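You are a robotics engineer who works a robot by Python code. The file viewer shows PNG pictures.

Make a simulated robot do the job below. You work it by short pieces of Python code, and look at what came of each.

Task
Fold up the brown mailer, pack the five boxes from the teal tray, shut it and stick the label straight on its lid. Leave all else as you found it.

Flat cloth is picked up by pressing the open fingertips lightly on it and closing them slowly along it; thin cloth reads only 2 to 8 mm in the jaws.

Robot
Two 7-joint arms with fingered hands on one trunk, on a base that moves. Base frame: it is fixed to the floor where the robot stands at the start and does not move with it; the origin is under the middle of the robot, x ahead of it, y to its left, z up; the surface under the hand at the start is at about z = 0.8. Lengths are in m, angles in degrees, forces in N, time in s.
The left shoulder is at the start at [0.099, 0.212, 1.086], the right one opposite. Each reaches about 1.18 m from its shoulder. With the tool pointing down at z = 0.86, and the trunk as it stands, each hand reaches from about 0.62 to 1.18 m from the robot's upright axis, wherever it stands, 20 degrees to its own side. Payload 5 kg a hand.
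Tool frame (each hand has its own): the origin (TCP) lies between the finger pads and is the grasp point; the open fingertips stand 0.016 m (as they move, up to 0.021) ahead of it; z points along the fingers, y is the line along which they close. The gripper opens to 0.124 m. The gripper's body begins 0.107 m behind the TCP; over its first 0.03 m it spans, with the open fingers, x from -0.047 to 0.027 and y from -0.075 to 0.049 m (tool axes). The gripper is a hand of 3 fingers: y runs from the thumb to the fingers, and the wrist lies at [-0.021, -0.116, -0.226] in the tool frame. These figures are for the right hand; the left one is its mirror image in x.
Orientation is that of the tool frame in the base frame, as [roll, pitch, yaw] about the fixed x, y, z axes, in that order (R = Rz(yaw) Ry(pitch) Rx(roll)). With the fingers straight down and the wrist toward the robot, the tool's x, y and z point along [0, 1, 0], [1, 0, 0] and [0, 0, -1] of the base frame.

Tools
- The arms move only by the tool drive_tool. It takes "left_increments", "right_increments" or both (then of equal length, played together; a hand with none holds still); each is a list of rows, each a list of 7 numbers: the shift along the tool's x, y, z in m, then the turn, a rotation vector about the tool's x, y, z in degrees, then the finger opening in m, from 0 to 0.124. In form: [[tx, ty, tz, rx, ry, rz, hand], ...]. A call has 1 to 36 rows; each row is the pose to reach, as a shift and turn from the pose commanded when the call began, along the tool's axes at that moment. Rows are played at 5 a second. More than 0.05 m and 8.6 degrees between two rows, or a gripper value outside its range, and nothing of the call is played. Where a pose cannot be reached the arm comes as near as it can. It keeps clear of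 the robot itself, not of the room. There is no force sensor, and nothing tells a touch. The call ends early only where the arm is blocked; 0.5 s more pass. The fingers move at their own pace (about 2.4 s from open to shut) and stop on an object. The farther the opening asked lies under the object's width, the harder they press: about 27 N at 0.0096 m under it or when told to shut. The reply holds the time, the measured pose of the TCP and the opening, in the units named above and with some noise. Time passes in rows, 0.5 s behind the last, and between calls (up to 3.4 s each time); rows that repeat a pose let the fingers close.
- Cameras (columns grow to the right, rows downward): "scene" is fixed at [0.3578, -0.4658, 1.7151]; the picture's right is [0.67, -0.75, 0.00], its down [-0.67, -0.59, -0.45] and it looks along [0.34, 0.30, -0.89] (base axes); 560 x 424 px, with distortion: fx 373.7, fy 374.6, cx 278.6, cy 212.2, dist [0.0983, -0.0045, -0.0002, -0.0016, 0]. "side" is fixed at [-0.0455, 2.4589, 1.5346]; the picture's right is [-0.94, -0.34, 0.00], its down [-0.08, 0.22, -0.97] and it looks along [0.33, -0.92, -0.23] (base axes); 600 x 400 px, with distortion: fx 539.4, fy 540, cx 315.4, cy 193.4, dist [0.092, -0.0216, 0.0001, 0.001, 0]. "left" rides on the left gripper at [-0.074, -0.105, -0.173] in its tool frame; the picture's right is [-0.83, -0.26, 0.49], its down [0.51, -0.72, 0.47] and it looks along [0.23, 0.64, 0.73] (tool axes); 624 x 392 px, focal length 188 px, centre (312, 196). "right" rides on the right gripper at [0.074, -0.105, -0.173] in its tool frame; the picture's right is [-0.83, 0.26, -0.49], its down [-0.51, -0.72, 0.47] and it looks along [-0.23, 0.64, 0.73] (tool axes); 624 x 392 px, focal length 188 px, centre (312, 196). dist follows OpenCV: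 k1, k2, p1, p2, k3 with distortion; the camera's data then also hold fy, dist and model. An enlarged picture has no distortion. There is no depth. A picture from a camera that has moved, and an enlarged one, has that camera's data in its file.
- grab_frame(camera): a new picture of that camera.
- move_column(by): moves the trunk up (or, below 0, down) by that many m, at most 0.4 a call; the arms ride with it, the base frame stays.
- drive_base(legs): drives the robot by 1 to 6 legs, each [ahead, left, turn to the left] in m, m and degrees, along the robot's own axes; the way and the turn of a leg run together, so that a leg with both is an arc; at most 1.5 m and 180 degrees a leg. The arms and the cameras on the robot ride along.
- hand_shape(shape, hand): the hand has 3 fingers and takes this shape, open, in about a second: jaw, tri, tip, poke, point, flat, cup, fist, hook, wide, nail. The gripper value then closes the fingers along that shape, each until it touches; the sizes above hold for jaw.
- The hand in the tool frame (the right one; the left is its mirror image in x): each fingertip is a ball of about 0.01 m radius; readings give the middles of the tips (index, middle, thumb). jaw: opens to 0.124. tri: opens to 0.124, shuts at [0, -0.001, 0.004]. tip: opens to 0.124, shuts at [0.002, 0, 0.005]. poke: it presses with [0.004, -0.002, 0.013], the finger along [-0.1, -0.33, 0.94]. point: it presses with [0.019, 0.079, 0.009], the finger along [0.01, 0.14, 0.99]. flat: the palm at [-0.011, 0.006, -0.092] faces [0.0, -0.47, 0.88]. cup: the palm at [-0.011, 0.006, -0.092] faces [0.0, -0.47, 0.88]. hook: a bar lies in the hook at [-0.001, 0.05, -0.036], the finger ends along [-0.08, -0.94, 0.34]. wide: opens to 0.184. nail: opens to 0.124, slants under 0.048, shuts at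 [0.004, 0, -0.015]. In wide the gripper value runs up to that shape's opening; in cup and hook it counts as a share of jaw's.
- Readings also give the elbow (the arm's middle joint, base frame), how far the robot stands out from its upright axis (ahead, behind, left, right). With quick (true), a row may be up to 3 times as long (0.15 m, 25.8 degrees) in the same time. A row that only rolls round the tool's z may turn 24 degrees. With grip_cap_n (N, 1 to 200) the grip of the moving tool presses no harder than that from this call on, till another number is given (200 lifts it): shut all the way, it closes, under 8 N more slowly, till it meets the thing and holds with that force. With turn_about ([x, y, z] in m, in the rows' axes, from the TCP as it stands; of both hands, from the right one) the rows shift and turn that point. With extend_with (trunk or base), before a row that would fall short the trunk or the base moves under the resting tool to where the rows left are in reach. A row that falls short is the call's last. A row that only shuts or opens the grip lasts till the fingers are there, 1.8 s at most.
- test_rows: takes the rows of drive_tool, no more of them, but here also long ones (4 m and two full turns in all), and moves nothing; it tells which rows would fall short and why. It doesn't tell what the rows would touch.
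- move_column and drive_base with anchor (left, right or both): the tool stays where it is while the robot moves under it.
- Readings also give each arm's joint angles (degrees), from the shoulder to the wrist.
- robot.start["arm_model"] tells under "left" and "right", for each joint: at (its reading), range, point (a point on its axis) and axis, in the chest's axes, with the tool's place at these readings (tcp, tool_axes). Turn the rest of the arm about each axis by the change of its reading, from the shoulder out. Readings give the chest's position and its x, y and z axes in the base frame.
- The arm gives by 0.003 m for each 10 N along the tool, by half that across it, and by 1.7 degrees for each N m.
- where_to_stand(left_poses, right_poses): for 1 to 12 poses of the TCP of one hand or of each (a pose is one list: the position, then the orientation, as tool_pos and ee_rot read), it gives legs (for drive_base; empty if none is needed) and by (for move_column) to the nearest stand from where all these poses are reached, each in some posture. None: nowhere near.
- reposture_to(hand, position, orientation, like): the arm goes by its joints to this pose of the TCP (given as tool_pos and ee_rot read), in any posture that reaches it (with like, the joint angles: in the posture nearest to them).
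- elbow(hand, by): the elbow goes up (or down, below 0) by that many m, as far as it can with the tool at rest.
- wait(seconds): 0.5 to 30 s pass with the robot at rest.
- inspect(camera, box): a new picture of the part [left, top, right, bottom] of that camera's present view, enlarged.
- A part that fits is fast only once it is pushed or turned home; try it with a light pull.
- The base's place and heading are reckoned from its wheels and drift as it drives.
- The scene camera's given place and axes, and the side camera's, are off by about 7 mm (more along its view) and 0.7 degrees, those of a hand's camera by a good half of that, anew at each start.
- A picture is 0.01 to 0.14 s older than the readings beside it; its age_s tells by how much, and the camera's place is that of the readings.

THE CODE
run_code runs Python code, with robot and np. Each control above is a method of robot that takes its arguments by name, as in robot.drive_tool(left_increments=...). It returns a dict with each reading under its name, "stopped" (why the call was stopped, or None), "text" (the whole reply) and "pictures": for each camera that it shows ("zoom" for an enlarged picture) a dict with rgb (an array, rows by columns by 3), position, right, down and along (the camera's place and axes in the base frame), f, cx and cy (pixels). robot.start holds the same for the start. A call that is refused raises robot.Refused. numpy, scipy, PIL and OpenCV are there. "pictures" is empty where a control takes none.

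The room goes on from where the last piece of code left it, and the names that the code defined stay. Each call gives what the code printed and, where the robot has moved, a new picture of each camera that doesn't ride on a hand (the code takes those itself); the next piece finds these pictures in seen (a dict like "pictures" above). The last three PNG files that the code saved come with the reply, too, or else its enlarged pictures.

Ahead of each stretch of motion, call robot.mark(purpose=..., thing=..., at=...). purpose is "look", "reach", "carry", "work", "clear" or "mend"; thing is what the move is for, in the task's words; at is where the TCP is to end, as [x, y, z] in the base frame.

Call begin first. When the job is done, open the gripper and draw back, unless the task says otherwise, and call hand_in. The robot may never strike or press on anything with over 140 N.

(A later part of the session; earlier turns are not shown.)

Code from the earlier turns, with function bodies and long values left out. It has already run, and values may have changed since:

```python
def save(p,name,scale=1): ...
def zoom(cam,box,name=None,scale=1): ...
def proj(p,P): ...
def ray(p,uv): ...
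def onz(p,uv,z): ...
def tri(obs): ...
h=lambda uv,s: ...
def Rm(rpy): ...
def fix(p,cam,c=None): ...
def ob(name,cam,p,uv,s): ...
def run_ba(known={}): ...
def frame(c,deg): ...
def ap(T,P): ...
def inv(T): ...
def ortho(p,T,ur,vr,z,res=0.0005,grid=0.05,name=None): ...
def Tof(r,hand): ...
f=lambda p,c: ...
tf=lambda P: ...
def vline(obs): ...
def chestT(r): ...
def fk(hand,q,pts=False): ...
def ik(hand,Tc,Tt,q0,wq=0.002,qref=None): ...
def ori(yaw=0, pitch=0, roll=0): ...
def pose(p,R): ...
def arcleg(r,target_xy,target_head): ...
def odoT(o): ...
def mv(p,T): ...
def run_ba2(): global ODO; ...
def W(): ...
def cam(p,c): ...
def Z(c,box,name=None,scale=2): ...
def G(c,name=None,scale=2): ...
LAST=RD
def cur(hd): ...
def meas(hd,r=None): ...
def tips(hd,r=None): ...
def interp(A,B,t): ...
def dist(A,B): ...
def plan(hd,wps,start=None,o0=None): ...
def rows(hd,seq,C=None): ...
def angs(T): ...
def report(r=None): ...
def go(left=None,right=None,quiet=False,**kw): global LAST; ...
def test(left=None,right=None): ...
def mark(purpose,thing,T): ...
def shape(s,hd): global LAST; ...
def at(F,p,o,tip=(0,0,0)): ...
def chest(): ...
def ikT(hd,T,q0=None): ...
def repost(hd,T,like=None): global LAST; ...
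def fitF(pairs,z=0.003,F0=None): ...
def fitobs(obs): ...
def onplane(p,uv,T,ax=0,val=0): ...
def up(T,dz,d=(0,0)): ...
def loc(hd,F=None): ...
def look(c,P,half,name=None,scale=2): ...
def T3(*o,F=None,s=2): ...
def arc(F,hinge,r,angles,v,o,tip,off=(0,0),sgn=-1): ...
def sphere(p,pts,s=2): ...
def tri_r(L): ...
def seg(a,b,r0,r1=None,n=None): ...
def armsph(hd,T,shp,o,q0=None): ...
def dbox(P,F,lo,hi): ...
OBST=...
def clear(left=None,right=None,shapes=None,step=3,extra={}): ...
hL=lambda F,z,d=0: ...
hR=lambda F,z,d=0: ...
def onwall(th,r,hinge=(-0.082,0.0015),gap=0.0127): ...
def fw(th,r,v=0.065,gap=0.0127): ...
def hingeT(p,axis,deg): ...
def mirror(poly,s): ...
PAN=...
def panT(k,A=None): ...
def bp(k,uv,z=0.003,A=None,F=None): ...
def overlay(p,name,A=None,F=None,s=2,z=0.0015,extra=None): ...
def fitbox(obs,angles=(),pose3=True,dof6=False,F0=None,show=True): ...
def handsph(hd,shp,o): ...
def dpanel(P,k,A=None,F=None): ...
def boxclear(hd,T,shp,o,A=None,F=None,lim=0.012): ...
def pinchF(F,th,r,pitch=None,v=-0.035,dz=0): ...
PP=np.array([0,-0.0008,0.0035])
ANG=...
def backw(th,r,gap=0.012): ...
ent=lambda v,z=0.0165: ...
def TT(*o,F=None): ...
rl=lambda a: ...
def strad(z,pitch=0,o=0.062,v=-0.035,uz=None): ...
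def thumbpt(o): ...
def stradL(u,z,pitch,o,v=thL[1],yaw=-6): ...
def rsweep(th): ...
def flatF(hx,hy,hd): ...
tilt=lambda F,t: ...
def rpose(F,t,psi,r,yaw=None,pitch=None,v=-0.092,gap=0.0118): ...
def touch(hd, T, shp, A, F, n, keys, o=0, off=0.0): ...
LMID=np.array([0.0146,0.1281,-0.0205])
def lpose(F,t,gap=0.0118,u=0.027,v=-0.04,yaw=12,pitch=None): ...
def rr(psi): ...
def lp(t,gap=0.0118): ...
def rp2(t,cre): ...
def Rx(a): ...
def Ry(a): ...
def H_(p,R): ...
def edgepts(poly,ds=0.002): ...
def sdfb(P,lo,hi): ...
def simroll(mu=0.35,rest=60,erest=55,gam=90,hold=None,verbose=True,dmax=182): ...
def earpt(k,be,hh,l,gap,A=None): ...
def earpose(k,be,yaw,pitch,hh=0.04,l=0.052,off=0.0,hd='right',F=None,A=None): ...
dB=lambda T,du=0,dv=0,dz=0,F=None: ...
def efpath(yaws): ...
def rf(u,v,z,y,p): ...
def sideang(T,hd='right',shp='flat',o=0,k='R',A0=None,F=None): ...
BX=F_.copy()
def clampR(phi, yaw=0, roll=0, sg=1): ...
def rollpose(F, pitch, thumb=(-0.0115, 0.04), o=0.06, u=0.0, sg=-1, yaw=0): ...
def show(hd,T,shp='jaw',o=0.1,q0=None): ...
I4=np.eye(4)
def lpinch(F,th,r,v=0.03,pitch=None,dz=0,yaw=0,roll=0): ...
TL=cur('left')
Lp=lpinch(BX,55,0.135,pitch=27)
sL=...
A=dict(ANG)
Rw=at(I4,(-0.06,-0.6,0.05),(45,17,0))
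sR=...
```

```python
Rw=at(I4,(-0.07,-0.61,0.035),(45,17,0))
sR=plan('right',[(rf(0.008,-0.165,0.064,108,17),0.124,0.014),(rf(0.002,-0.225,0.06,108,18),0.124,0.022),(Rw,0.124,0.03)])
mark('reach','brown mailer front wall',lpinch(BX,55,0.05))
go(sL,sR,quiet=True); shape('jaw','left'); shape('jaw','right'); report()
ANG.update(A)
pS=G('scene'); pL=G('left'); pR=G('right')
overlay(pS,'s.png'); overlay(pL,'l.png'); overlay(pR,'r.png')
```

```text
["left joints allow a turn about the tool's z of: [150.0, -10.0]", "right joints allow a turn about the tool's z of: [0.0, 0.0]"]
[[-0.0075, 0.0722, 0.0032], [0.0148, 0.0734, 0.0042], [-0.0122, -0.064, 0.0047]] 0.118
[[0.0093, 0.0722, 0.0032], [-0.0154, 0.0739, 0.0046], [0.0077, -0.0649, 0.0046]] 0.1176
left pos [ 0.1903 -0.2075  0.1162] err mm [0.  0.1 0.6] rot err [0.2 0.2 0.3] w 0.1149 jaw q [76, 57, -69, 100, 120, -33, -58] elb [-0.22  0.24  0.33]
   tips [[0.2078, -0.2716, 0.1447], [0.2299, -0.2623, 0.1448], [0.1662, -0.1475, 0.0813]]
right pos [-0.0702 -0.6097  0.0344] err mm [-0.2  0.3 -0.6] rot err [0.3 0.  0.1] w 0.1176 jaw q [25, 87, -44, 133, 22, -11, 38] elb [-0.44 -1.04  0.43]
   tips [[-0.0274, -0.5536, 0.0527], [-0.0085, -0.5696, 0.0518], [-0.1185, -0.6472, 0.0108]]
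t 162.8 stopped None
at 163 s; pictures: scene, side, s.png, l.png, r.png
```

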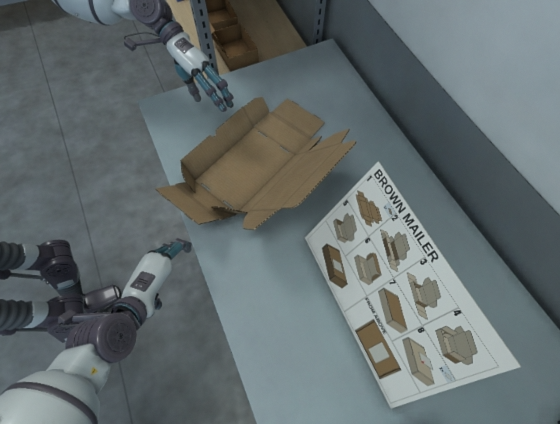

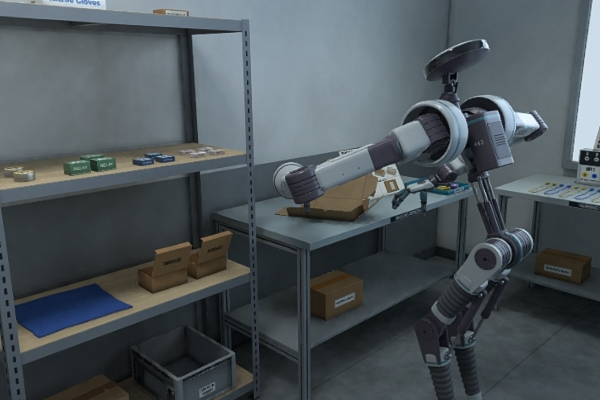

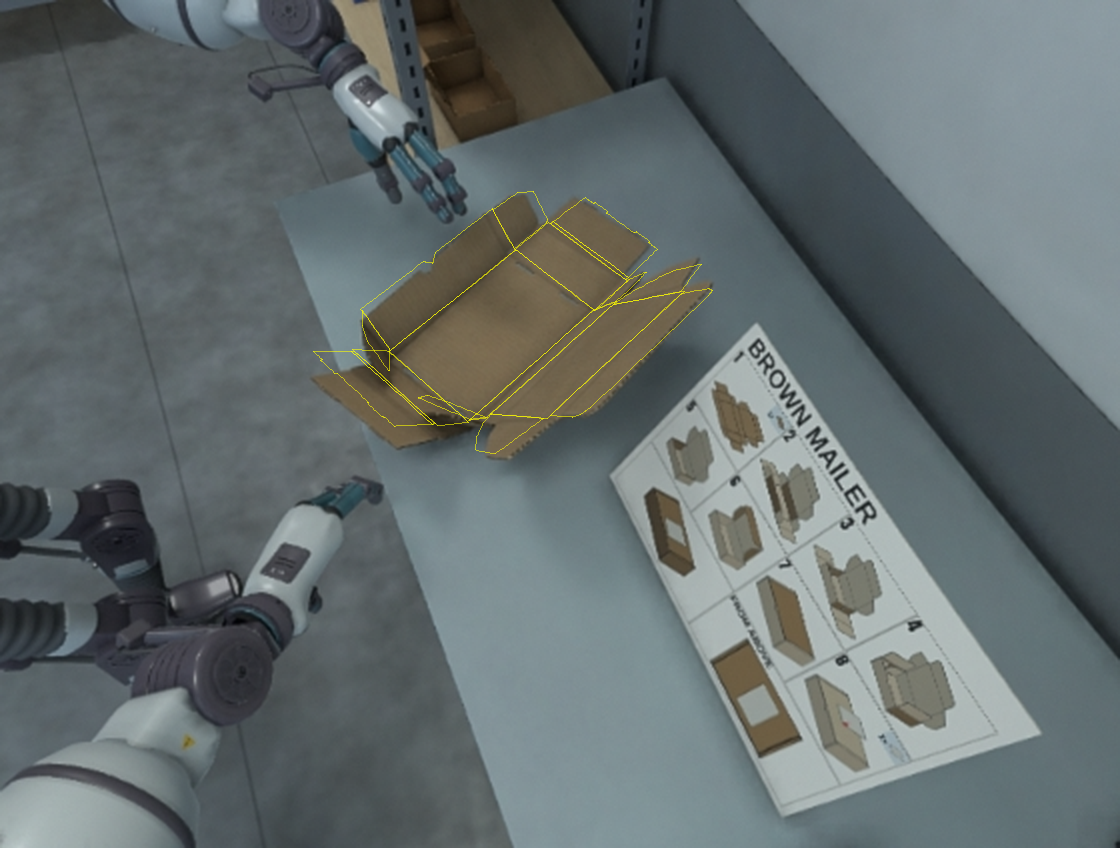

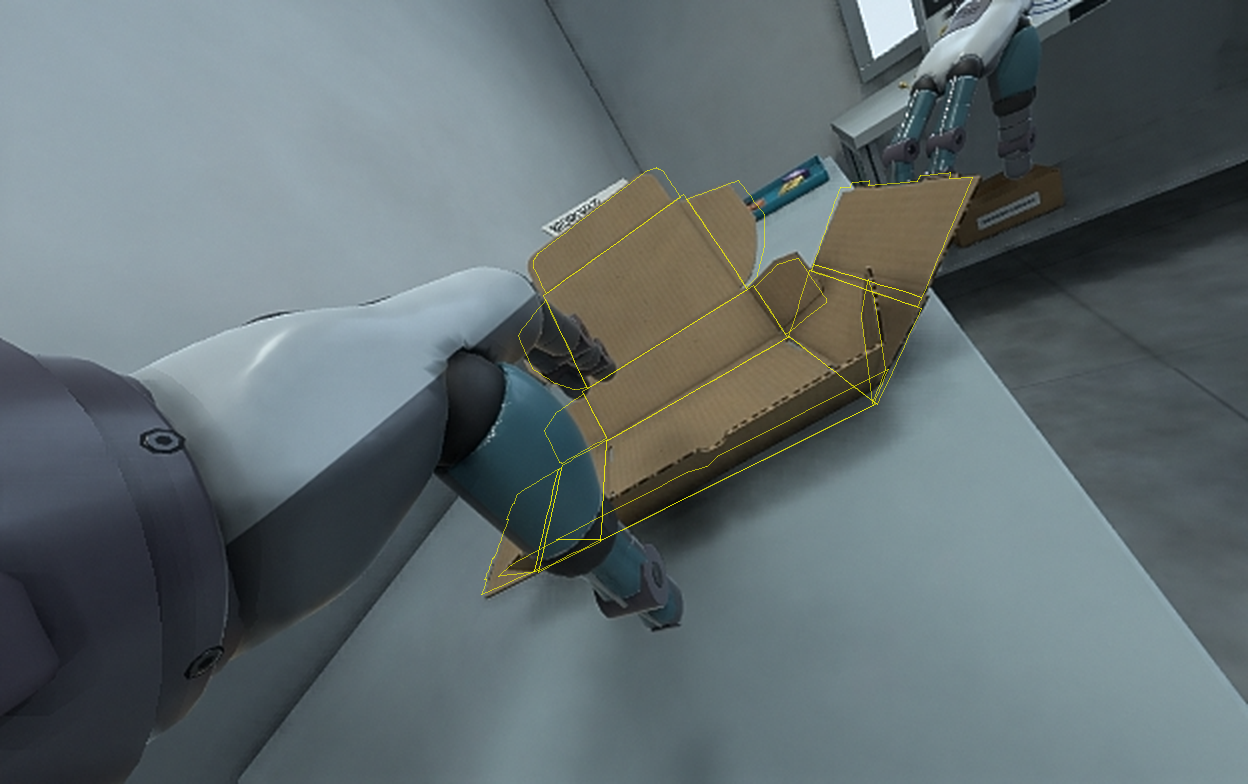

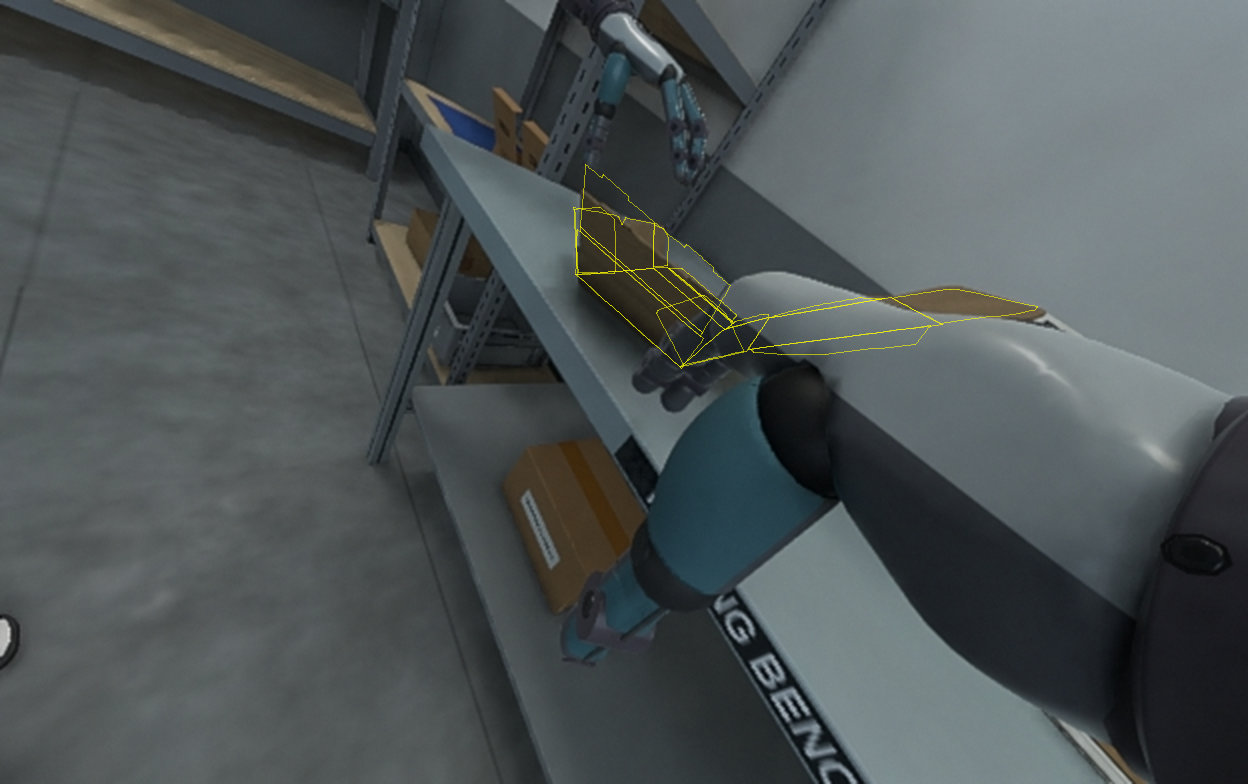

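```python
obs=[('innerR',(-0.0755,-0.279),pS,(311,378),2),('innerR',(0.0755,-0.279),pS,(397,449),2),('innerR',(-0.0755,-0.279),pL,(977,178),2),('innerR',(0.0755,-0.279),pL,(840,190),2),('innerL',(-0.0755,0.279),pS,(580,198),2),('innerL',(0.0755,0.279),pS,(650,244),2),('innerL',(-0.0755,0.279),pL,(487,596),2),
('base',(0.081,-0.127),pL,(788,336),2),('base',(-0.082,-0.128,0),pL,(876,403),2),('front',(-0.154,-0.126),pL,(883,343),2),('front',(-0.144,0),pL,(707,451),2),('front',(-0.154,-0.126),pS,(363,315),2),('efL',(-0.136,0.202),pS,(527,193),2),
('lid',(0.155,-0.119),pL,(746,288),2),('dustR',(0.285,-0.1805),pL,(730,184),2),('dustR',(0.285,-0.1805),pS,(509,459),2),('dustL',(0.285,0.1805),pS,(699,257),2),('base',(-0.082,-0.128,0),pR,(578,276),2),('efR',(-0.136,-0.202),pL,(869,267),2),('ebR',(0.137,-0.202),pL,(797,252),2)]
F_,A_=fitbox(obs,('front','back','lid','sideR','efR','ebR'))
overlay(pS,'s.png',A_,F_);overlay(pL,'l.png',A_,F_)
```

```text
pose [ 0.221 -0.373 -0.   ] [  0.   0. -65.] {'front': np.float64(57.7), 'back': np.float64(53.4), 'lid': np.float64(-2.0), 'sideR': np.float64(43.2), 'efR': np.float64(57.4), 'ebR': np.float64(54.8)} res mm [5.5 4.5 4.3 6.4 4.5 4.1 4.5 5.1 7.5 1.9 4.5 5.2 2.5 2.6 1.  2.9 3.1 7.1 2.6 0.7]
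at 163 s; pictures: s.png, l.png
```

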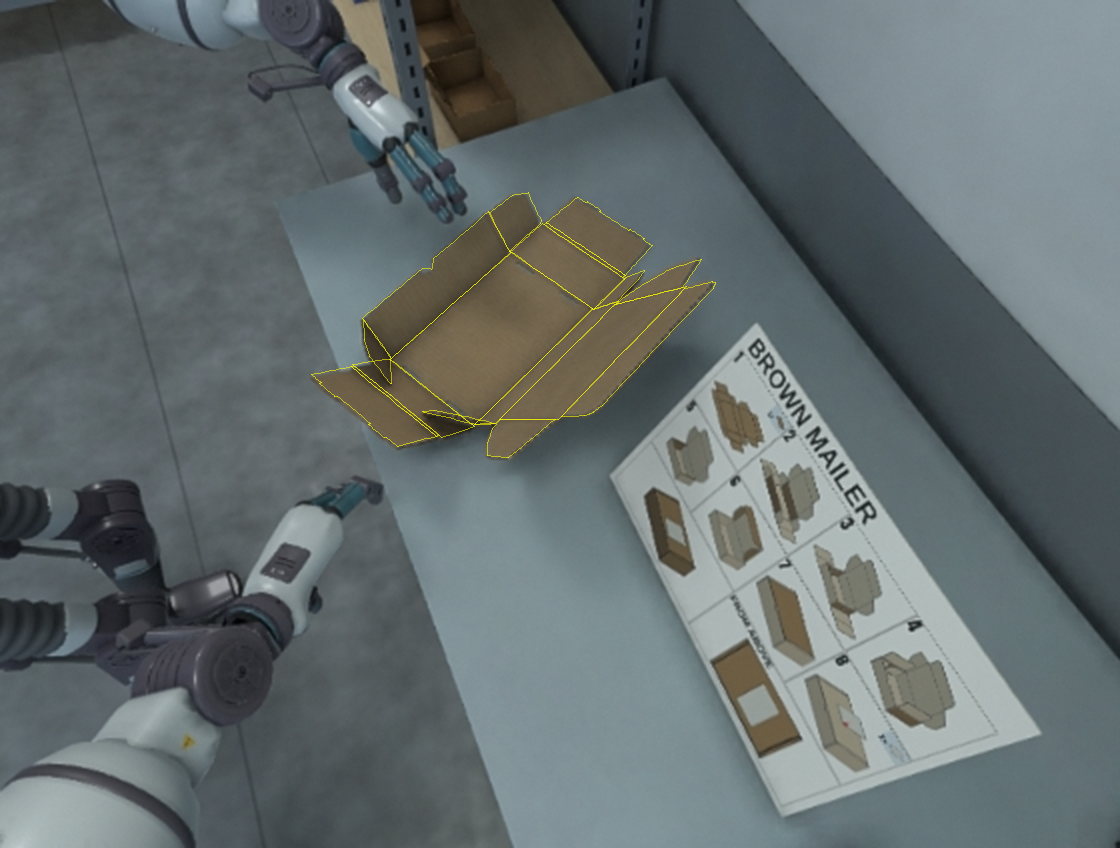

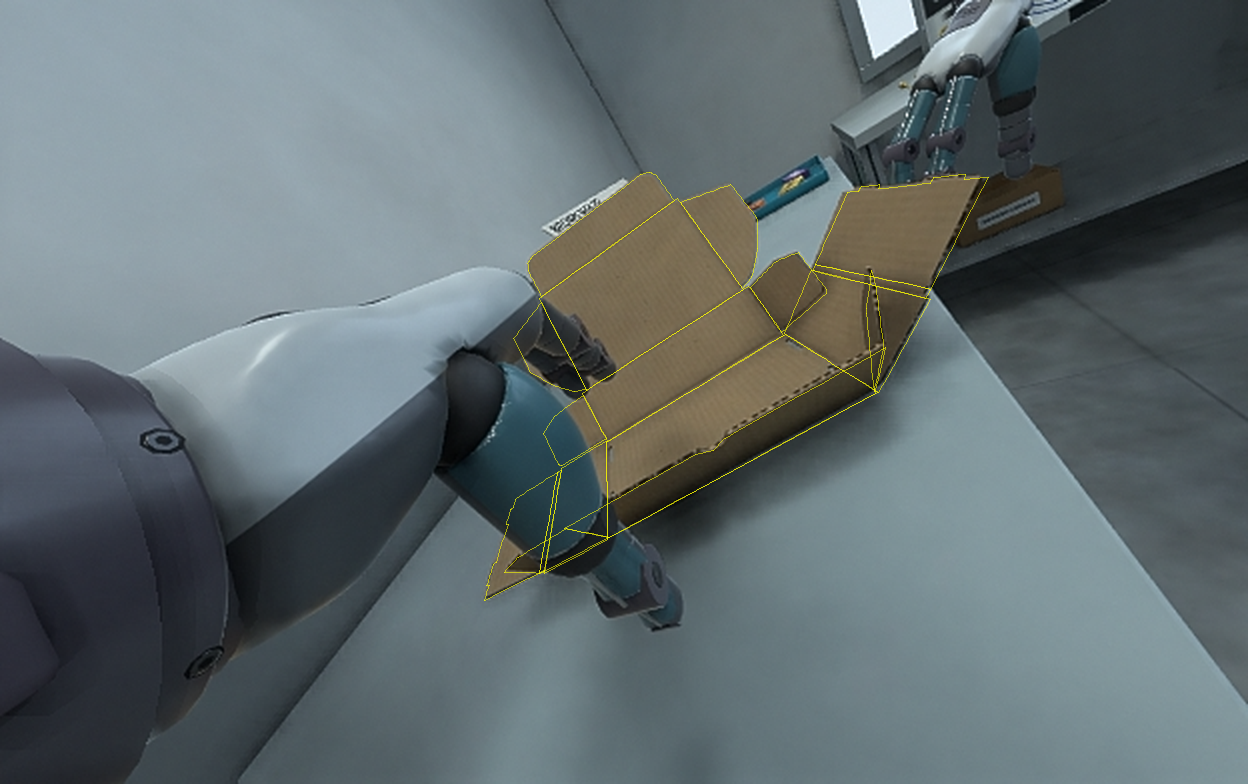

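```python
BX=F_.copy(); ANG.update({k:A_[k] for k in('front','back','lid','sideR','efR','ebR')})
Tp=lpinch(BX,57,0.046,pitch=29)
sL=plan('left',[(lpinch(BX,57,0.095,pitch=28),0.06,0.02),(Tp,0.03,0.014)])+[(Tp,0.0)]
print(len(sL),[boxclear('left',T,'jaw',o,lim=0.008) for T,o in sL]); clear(sL,None,step=1)
F1=frame([0.125,-0.22,0],4)
def turnF(F0,F1,s,lead=0.15):
    a0=np.degrees(np.arctan2(F0[1,0],F0[0,0]));a1=np.degrees(np.arctan2(F1[1,0],F1[0,0]))
    return frame(F0[:3,3]*(1-s)+F1[:3,3]*s,a0+(a1-a0)*min(1,s+lead*np.sin(np.pi*s)*0.5))
ss=np.linspace(0,1,15)[1:]; ss=0.4*ss+0.6*(3*ss**2-2*ss**3)
s2=[(lpinch(turnF(BX,F1,s),57+3*s,0.046,pitch=29-4*s),0.0) for s in ss]
clear(s2,None)
allp=lambda F,A=None:np.vstack([bp(k,q,0.0015,A,F) for k in PAN for q in PAN[k][3]])
for s in ss[::2]:
    P=allp(turnF(BX,F1,s)); Pw,Rw_=handsph('right','jaw',0.124)
    print(round(s,2),{k:round(float(dbox(P,*o_).min()),3) for k,o_ in OBST.items() if k in('post','board')},'R',round(min((dpanel(ap(cur('right'),Pw),k,ANG,turnF(BX,F1,s))-Rw_).min() for k in PAN),3))
test(sL+s2,None)
```

```text
11 [{}, {}, {}, {}, {}, {}, {}, {}, {}, {}, {'front': (-2, (0, -11, 4))}]
clear: {('left', 'table(arm)'): (0.076, 10), ('left', 'table(hand)'): (0.017, 9)} ik err 0.0 {'left': [49, 37, -33, 96, 90, -47, -51], 'right': [23, 87, -43, 133, 21, -11, 39]}
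clear: {('left', 'table(hand)'): (0.024, 0)} ik err 0.0 {'left': [12, 28, -25, 137, -21, -67, 45], 'right': [24, 87, -43, 133, 21, -11, 39]}
0.04 {'post': 0.238, 'board': 0.088} R 0.053
0.16 {'post': 0.193, 'board': 0.103} R 0.061
0.32 {'post': 0.12, 'board': 0.098} R 0.068
0.5 {'post': 0.077, 'board': 0.121} R 0.072
0.68 {'post': 0.061, 'board': 0.158} R 0.081
0.84 {'post': 0.034, 'board': 0.197} R 0.098
0.96 {'post': 0.056, 'board': 0.211} R 0.115
left_increments 25 every row is in reach
left fingertips at the last pose, as now bent (base frame): [[0.713, 0.223, 0.872], [0.721, 0.245, 0.872], [0.592, 0.277, 0.813]]
at 165 s; pictures: scene, side
```

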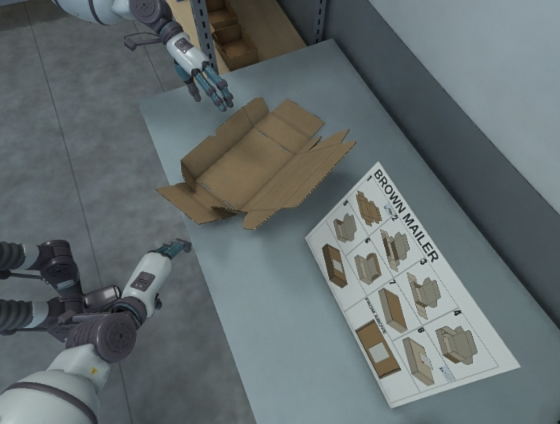

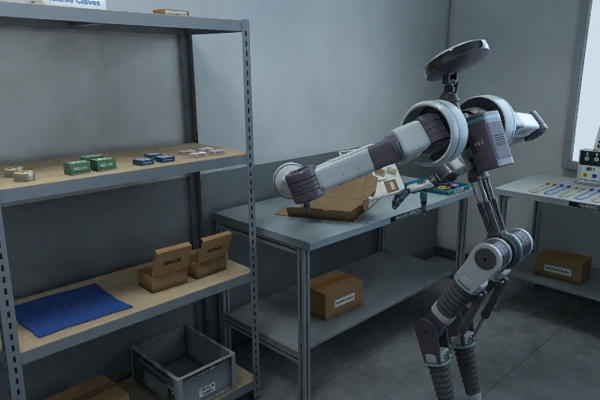

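```python
mark('reach','brown mailer front wall',Tp)
go(sL,None)
pS=G('scene'); pL=G('left')
overlay(pS,'s.png'); overlay(pL,'l.png')
```

```text
["left joints allow a turn about the tool's z of: [150.0, -10.0]"]
left pos [ 0.2015 -0.2632  0.0461] err mm [-1.  -0.8  2.6] rot err [-0.1  0.   0.3] w 0.0003 jaw q [72, 51, -71, 96, 118, -25, -61] elb [-0.2   0.21  0.28]
   tips [[0.1968, -0.2741, 0.0443], [0.2195, -0.2649, 0.0471], [0.1981, -0.2557, 0.0378]]
right pos [-0.0698 -0.6097  0.0342] err mm [ 0.2  0.3 -0.8] rot err [0.4 0.1 0.1] w 0.116 jaw q [25, 87, -44, 133, 22, -11, 38] elb [-0.44 -1.04  0.43]
   tips [[-0.0268, -0.5538, 0.0513], [-0.009, -0.571, 0.0507], [-0.1187, -0.6592, 0.0108]]
t 169.7 stopped None
at 170 s; pictures: scene, side, s.png, l.png
```

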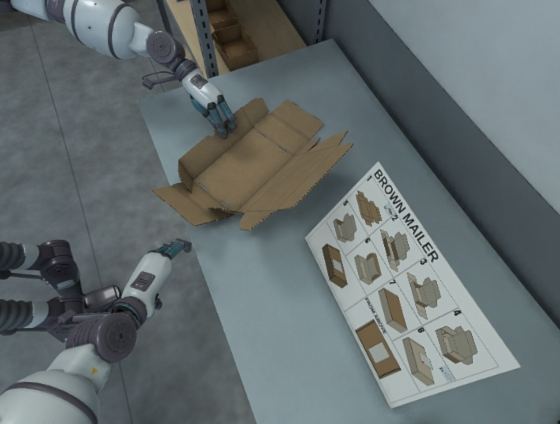

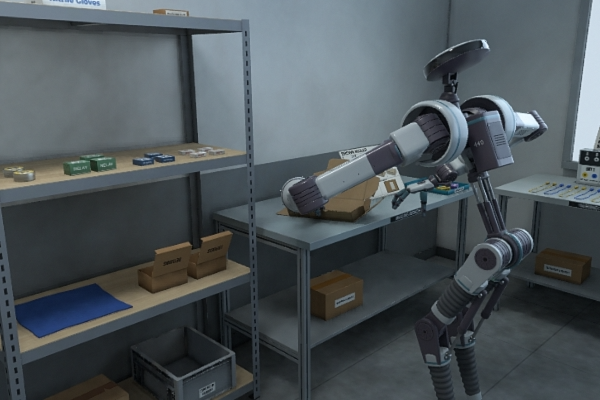

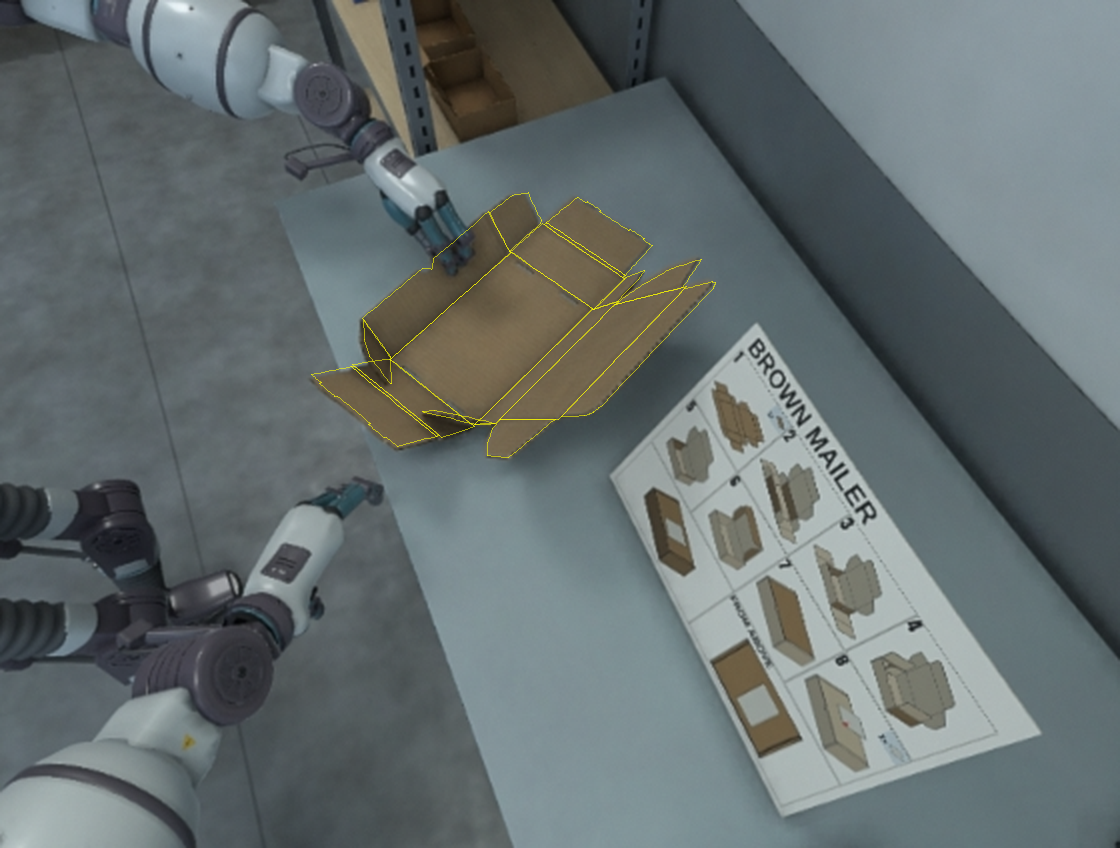

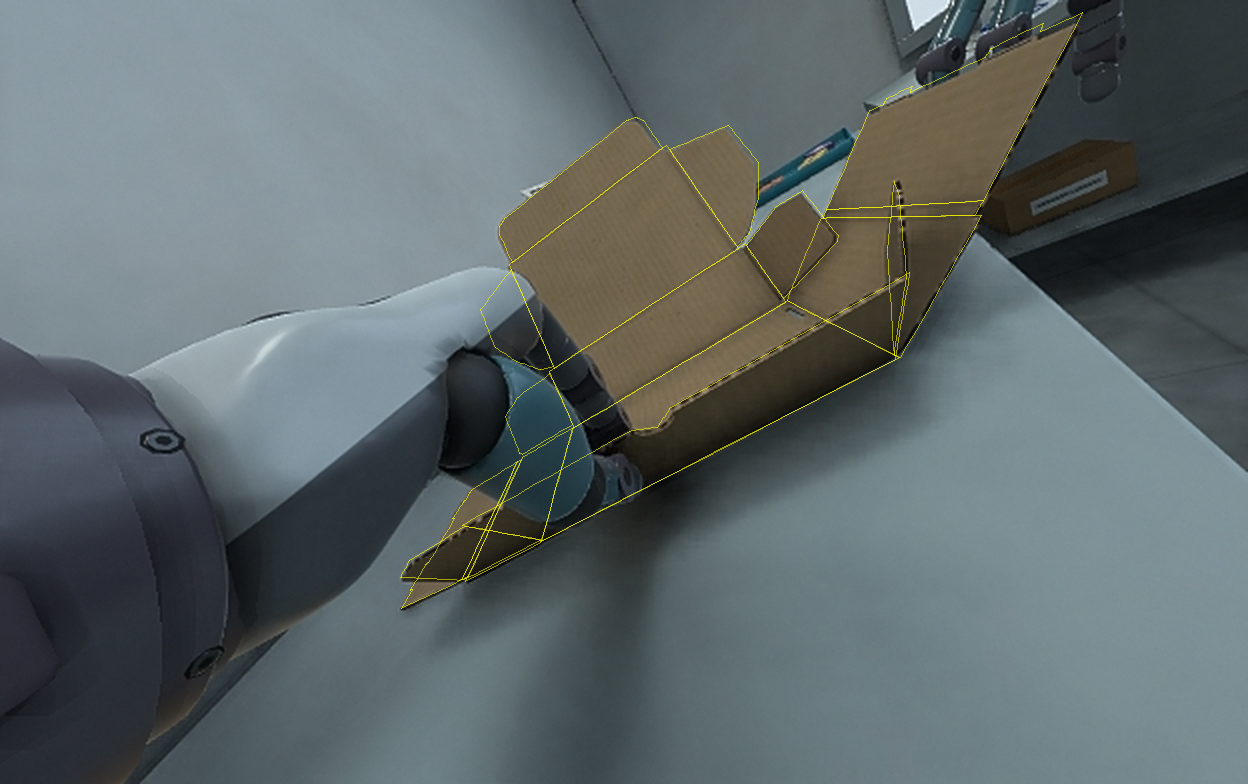

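```python
s2=[(lpinch(turnF(BX,F1,s),57+3*s,0.046,pitch=29-4*s,dz=0.0025*min(1,(i+1)/1)),0.0) for i,s in enumerate(ss)]
mark('carry','brown mailer',s2[-1][0])
go(s2,None)
BX=F1.copy(); ANG.update(front=60)
pS=G('scene'); pL=G('left')
overlay(pS,'s.png'); overlay(pL,'l.png')
```

```text
["left joints allow a turn about the tool's z of: [310.0, -120.0]"]
left pos [ 0.0175 -0.1967  0.048 ] err mm [0.  0.8 0.7] rot err [-0.3  0.2 -0.1] w 0.0003 jaw q [21, 40, -37, 138, -21, -73, 60] elb [-0.44  0.16  0.1 ]
   tips [[0.024, -0.2075, 0.0459], [0.0276, -0.1809, 0.0468], [0.0083, -0.1957, 0.0406]]
right pos [-0.0701 -0.6099  0.0343] err mm [-0.1  0.1 -0.7] rot err [0.4 0.1 0.1] w 0.116 jaw q [25, 87, -44, 133, 22, -11, 39] elb [-0.43 -1.04  0.43]
   tips [[-0.0271, -0.5539, 0.0514], [-0.0093, -0.5712, 0.0508], [-0.119, -0.6594, 0.0109]]
t 173.8 stopped None
at 174 s; pictures: scene, side, s.png, l.png
```

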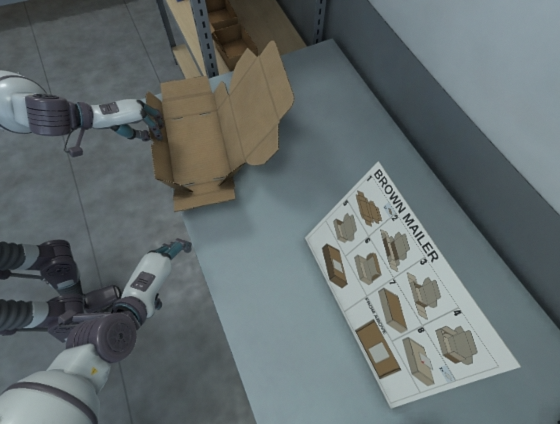

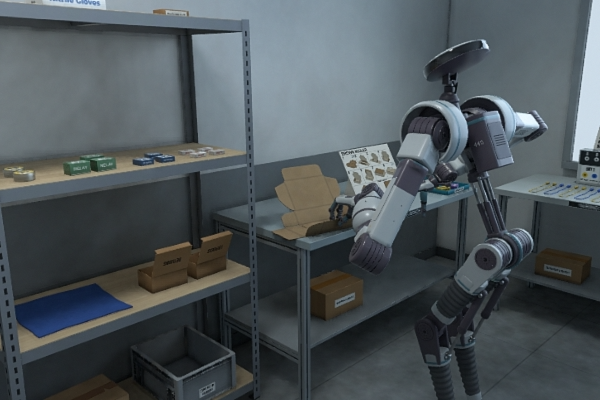

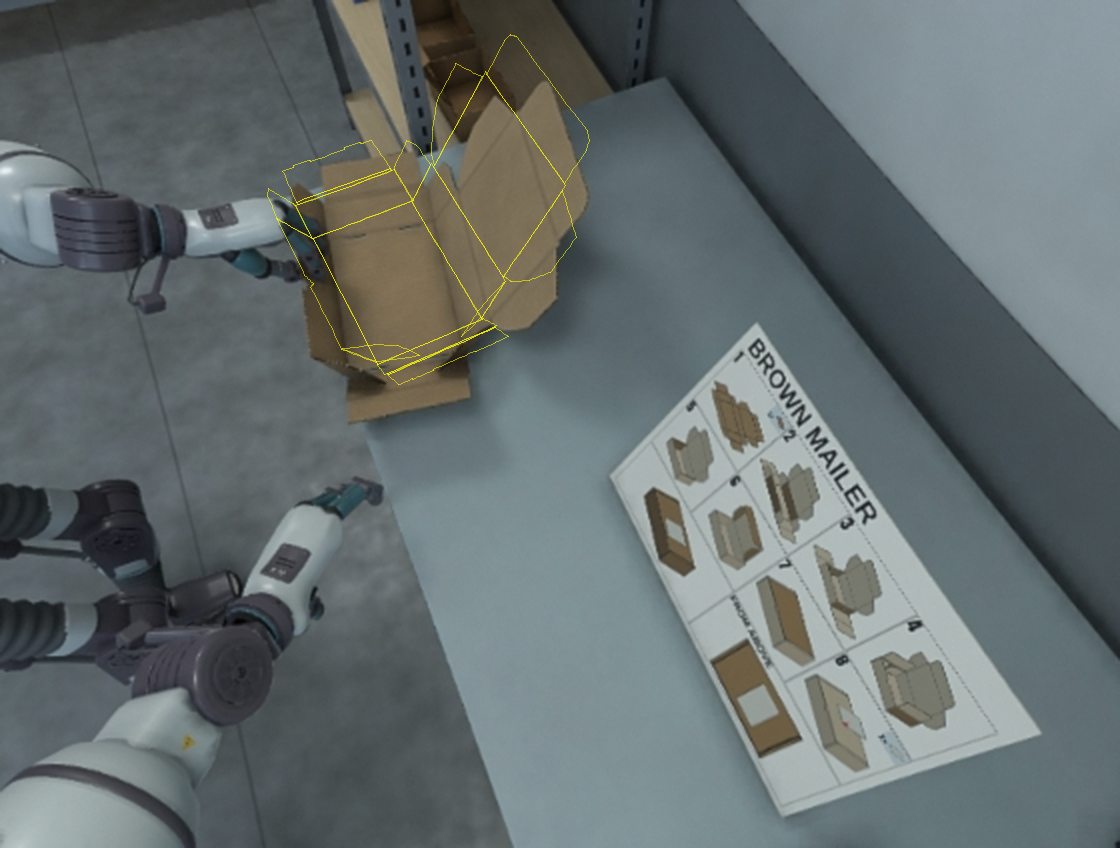

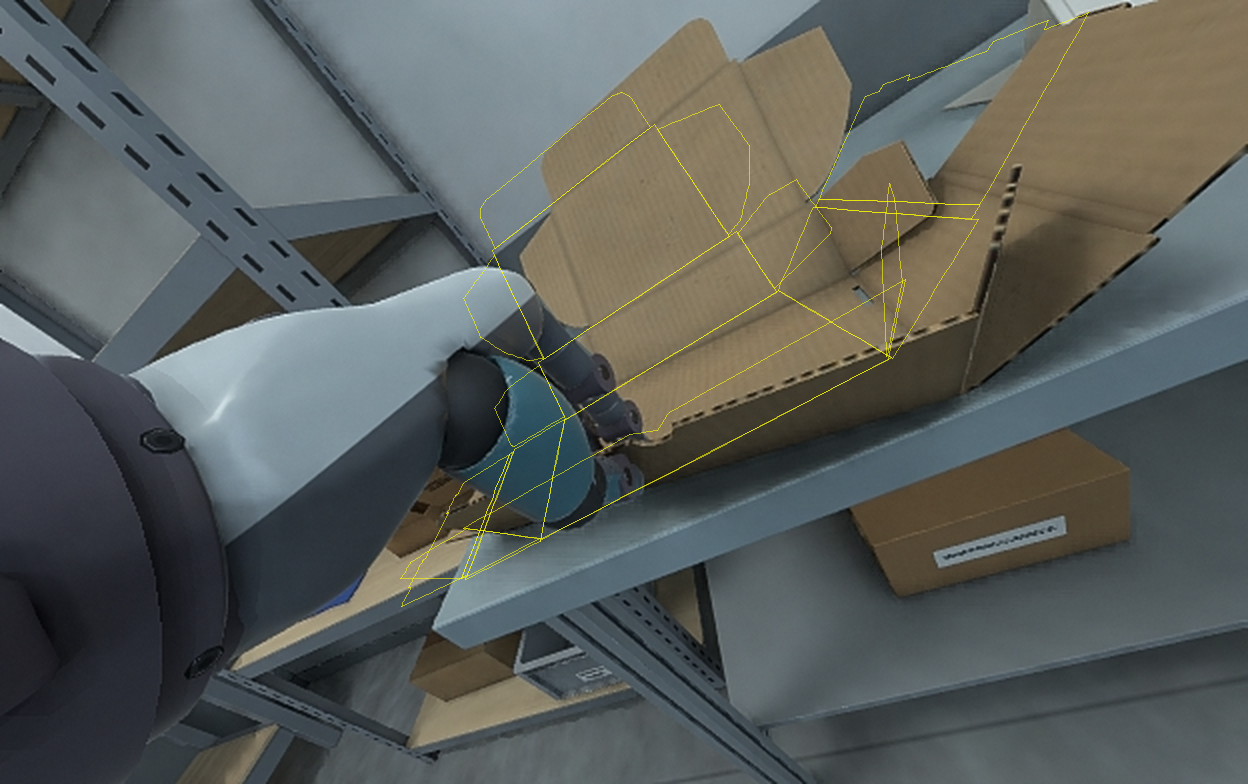

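```python
obs=[('innerR',(-0.0755,-0.279),pS,(349,422),2),('innerR',(0.0755,-0.279),pS,(470,397),2),('innerL',(-0.0755,0.279),pS,(322,166),2),('innerL',(0.0755,0.279),pS,(415,152),2),
('base',(-0.06,0.1218),pS,(345,238),2),('base',(0.06,0.1218),pS,(420,226),2),('base',(0.081,-0.127),pL,(853,272),2),('base',(-0.082,-0.128,0),pL,(963,392),2),('front',(-0.154,-0.126),pL,(977,313),2),('front',(-0.154,-0.126),pS,(312,356),2),
('lid',(0.155,-0.119),pL,(812,201),2),('dustR',(0.285,-0.1805),pL,(821,27),2),('dustL',(0.285,0.1805),pL,(520,257),2),('dustR',(0.285,-0.1805),pS,(556,298),2),('dustL',(0.285,0.1805),pS,(497,96),2),('efR',(-0.136,-0.202),pL,(1017,165),2),('ebR',(0.137,-0.202),pL,(903,142),2),('sideR',(-0.083,-0.2015),pL,(1158,241),2)]
F_,A_=fitbox(obs,('front','back','lid','sideR','efR','ebR'),F0=frame([0.12,-0.24,0],-12))
F6,A6=fitbox(obs,('front','back','lid','sideR','efR','ebR'),F0=F_,dof6=True)
overlay(pS,'s.png',A_,F_);overlay(pL,'l.png',A_,F_); print(loc('left',F_)); print(LAST['left_fingertips'])
print(ap(F_,[[-0.0755,0.279,0],[0.0755,0.279,0],[-0.082,0.128,0],[-0.082,-0.128,0]]))
```

```text
pose [ 0.1123 -0.2494 -0.    ] [ -0.    0.  -10.7] {'front': np.float64(61.8), 'back': np.float64(56.9), 'lid': np.float64(-7.7), 'sideR': np.float64(36.2), 'efR': np.float64(53.3), 'ebR': np.float64(51.6)} res mm [2.3 1.  0.6 1.4 2.7 2.2 1.  0.8 1.9 2.2 5.1 1.2 2.1 2.4 0.2 0.1 1.4 2.8]
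pose [ 0.1125 -0.2493 -0.001 ] [ -0.1   0.3 -10.7] {'front': np.float64(61.4), 'back': np.float64(56.1), 'lid': np.float64(-5.3), 'sideR': np.float64(36.2), 'efR': np.float64(53.2), 'ebR': np.float64(50.8)} res mm [1.6 0.8 0.3 0.4 2.7 2.5 2.1 1.  1.7 2.1 4.3 0.9 1.1 2.3 0.9 0.2 0.8 3. ]
[[-0.0946  0.0248  0.0459]
 [-0.0959  0.0516  0.0468]
 [-0.1121  0.0335  0.0406]]
[[-0.0112, 0.0043, 0.0044], [0.015, 0.0097, 0.0057], [0.0016, -0.0113, 0.0029]]
[[ 0.0898  0.0388 -0.    ]
 [ 0.2382  0.0108 -0.    ]
 [ 0.0554 -0.1084 -0.    ]
 [ 0.0081 -0.36   -0.    ]]
at 174 s; pictures: s.png, l.png
```

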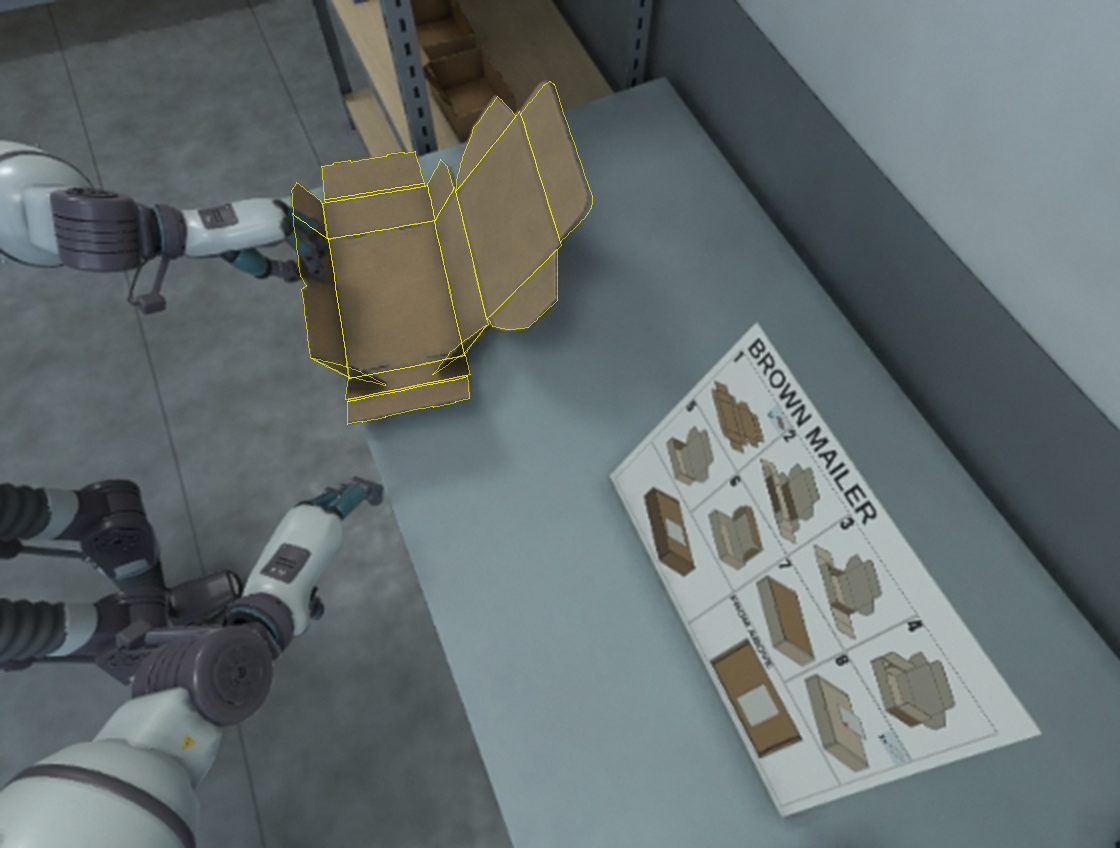

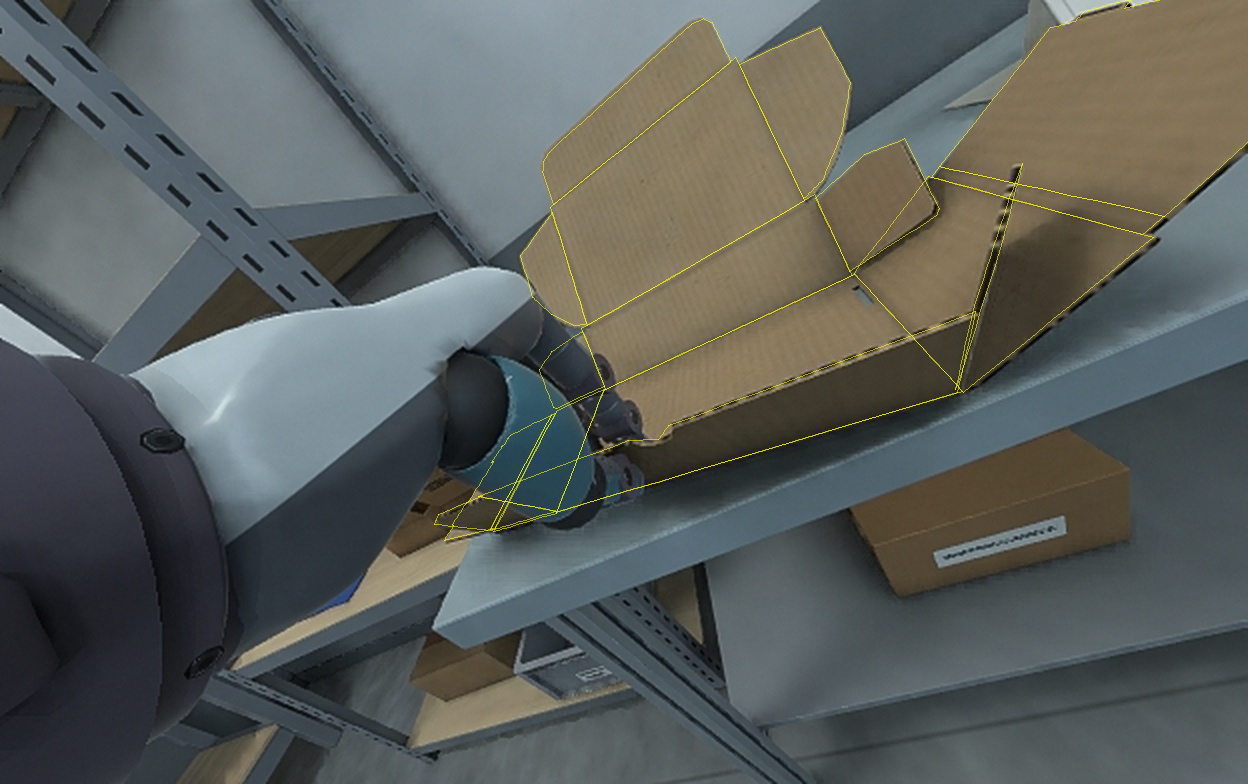

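```python
BX=F_.copy(); ANG.update({k:A_[k] for k in('front','back','lid','sideR','efR','ebR')})
A=dict(ANG);A.update(front=91,back=91,sideR=88,efR=90,ebR=90,lid=-2)
for u_,p_,rl in [(0.04,-5,0),(0.05,-5,0),(0.05,-10,0),(0.055,-8,0),(0.055,-12,0),(0.05,-10,-8)]:
    T=at(BX,(u_,0.02,0.0098),(5,p_,rl),LMID); print(u_,p_,rl,boxclear('left',T,'flat',0,A,BX,0.02),show('left',T,'flat'))
```

```text
0.04 -5 0 {'base': (-4, (15, 128, -21)), 'front': (4, (-35, 8, -91))} [40, 38, -41, 128, 18, -88, 47] e0.000 {}
0.05 -5 0 {'base': (-4, (15, 128, -21)), 'front': (8, (-31, 0, -94)), 'back': (19, (15, 128, -21))} [41, 37, -42, 126, 18, -88, 47] e0.000 {}
0.05 -10 0 {'base': (-4, (15, 128, -21)), 'back': (19, (15, 128, -21))} [45, 37, -43, 125, 24, -92, 47] e0.000 {}
0.055 -8 0 {'base': (-4, (15, 128, -21)), 'front': (18, (-28, -7, -98)), 'back': (14, (15, 128, -21))} [44, 37, -42, 125, 22, -90, 47] e0.000 {}
0.055 -12 0 {'base': (-4, (15, 128, -21)), 'back': (14, (15, 128, -21))} [47, 37, -43, 124, 27, -94, 47] e0.000 {}
0.05 -10 -8 {'base': (-4, (15, 128, -21)), 'back': (19, (15, 128, -21))} [43, 39, -39, 125, 30, -85, 50] e0.000 {}
at 174 s; pictures: none, as the robot has not moved
```

```python
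TL=cur('left'); Hh=at(BX,(0.05,0.02,0.0098),(5,-8,0),LMID)
zt=TL[:3,2]
T1=TL.copy();T1[:3,3]-=zt*0.05
T2=up(Hh,0.095)
sL=[(TL,0.028)]+plan('left',[(T1,0.05,0.014),(T2,0.08,0.025)],o0=0.028)
print(len(sL),[boxclear('left',T,'jaw',o,lim=0.006) for T,o in sL],boxclear('left',T2,'flat',0,lim=0.03),boxclear('left',T2,'jaw',0.124,lim=0.03))
clear(sL,None)
mark('reach','brown mailer base',Hh)
go(sL,None,quiet=True); shape('flat','left'); shape('wide','right'); report(); print(LAST['right_fingertips'])
pS=G('scene'); pL=G('left'); pR=G('right','r.png')
overlay(pS,'s.png'); overlay(pL,'l.png')
```

```text
11 [{}, {}, {}, {}, {}, {}, {}, {}, {}, {}, {}] {} {}
clear: {('left', 'table(hand)'): (0.023, 0)} ik err 0.0001 {'left': [58, 42, -48, 131, 33, -97, 55], 'right': [24, 87, -43, 133, 22, -11, 39]}
["left joints allow a turn about the tool's z of: [240.0, -20.0]"]
[[-0.0151, 0.1145, -0.0249], [0.0151, 0.1224, -0.0166], [-0.0606, 0.0634, -0.0562]] 0.1188
[[0.009, 0.1006, -0.0184], [-0.0158, 0.0985, -0.0163], [-0.0007, -0.1017, -0.0185]] 0.1826
left pos [ 0.0352 -0.2399  0.103 ] err mm [0.5 0.8 0.7] rot err [-0.3  0.1  0.2] w 0.1188 flat q [45, 30, -32, 131, 25, -105, 41] elb [-0.27  0.09  0.11]
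   tips [[0.1545, -0.2672, 0.1169], [0.1687, -0.2371, 0.108], [0.1053, -0.3023, 0.1511]]
right pos [-0.0698 -0.6097  0.0343] err mm [ 0.2  0.3 -0.7] rot err [0.4 0.1 0.1] w 0.1826 wide q [25, 87, -44, 133, 22, -11, 39] elb [-0.43 -1.04  0.43]
   tips [[-0.0121, -0.5393, 0.0817], [0.0045, -0.5578, 0.0789], [-0.1418, -0.6829, 0.0219]]
t 180.2 stopped None
[[0.009, 0.1006, -0.0184], [-0.0158, 0.0985, -0.0163], [-0.0007, -0.1017, -0.0185]]
at 180 s; pictures: scene, side, r.png, s.png, l.png
```

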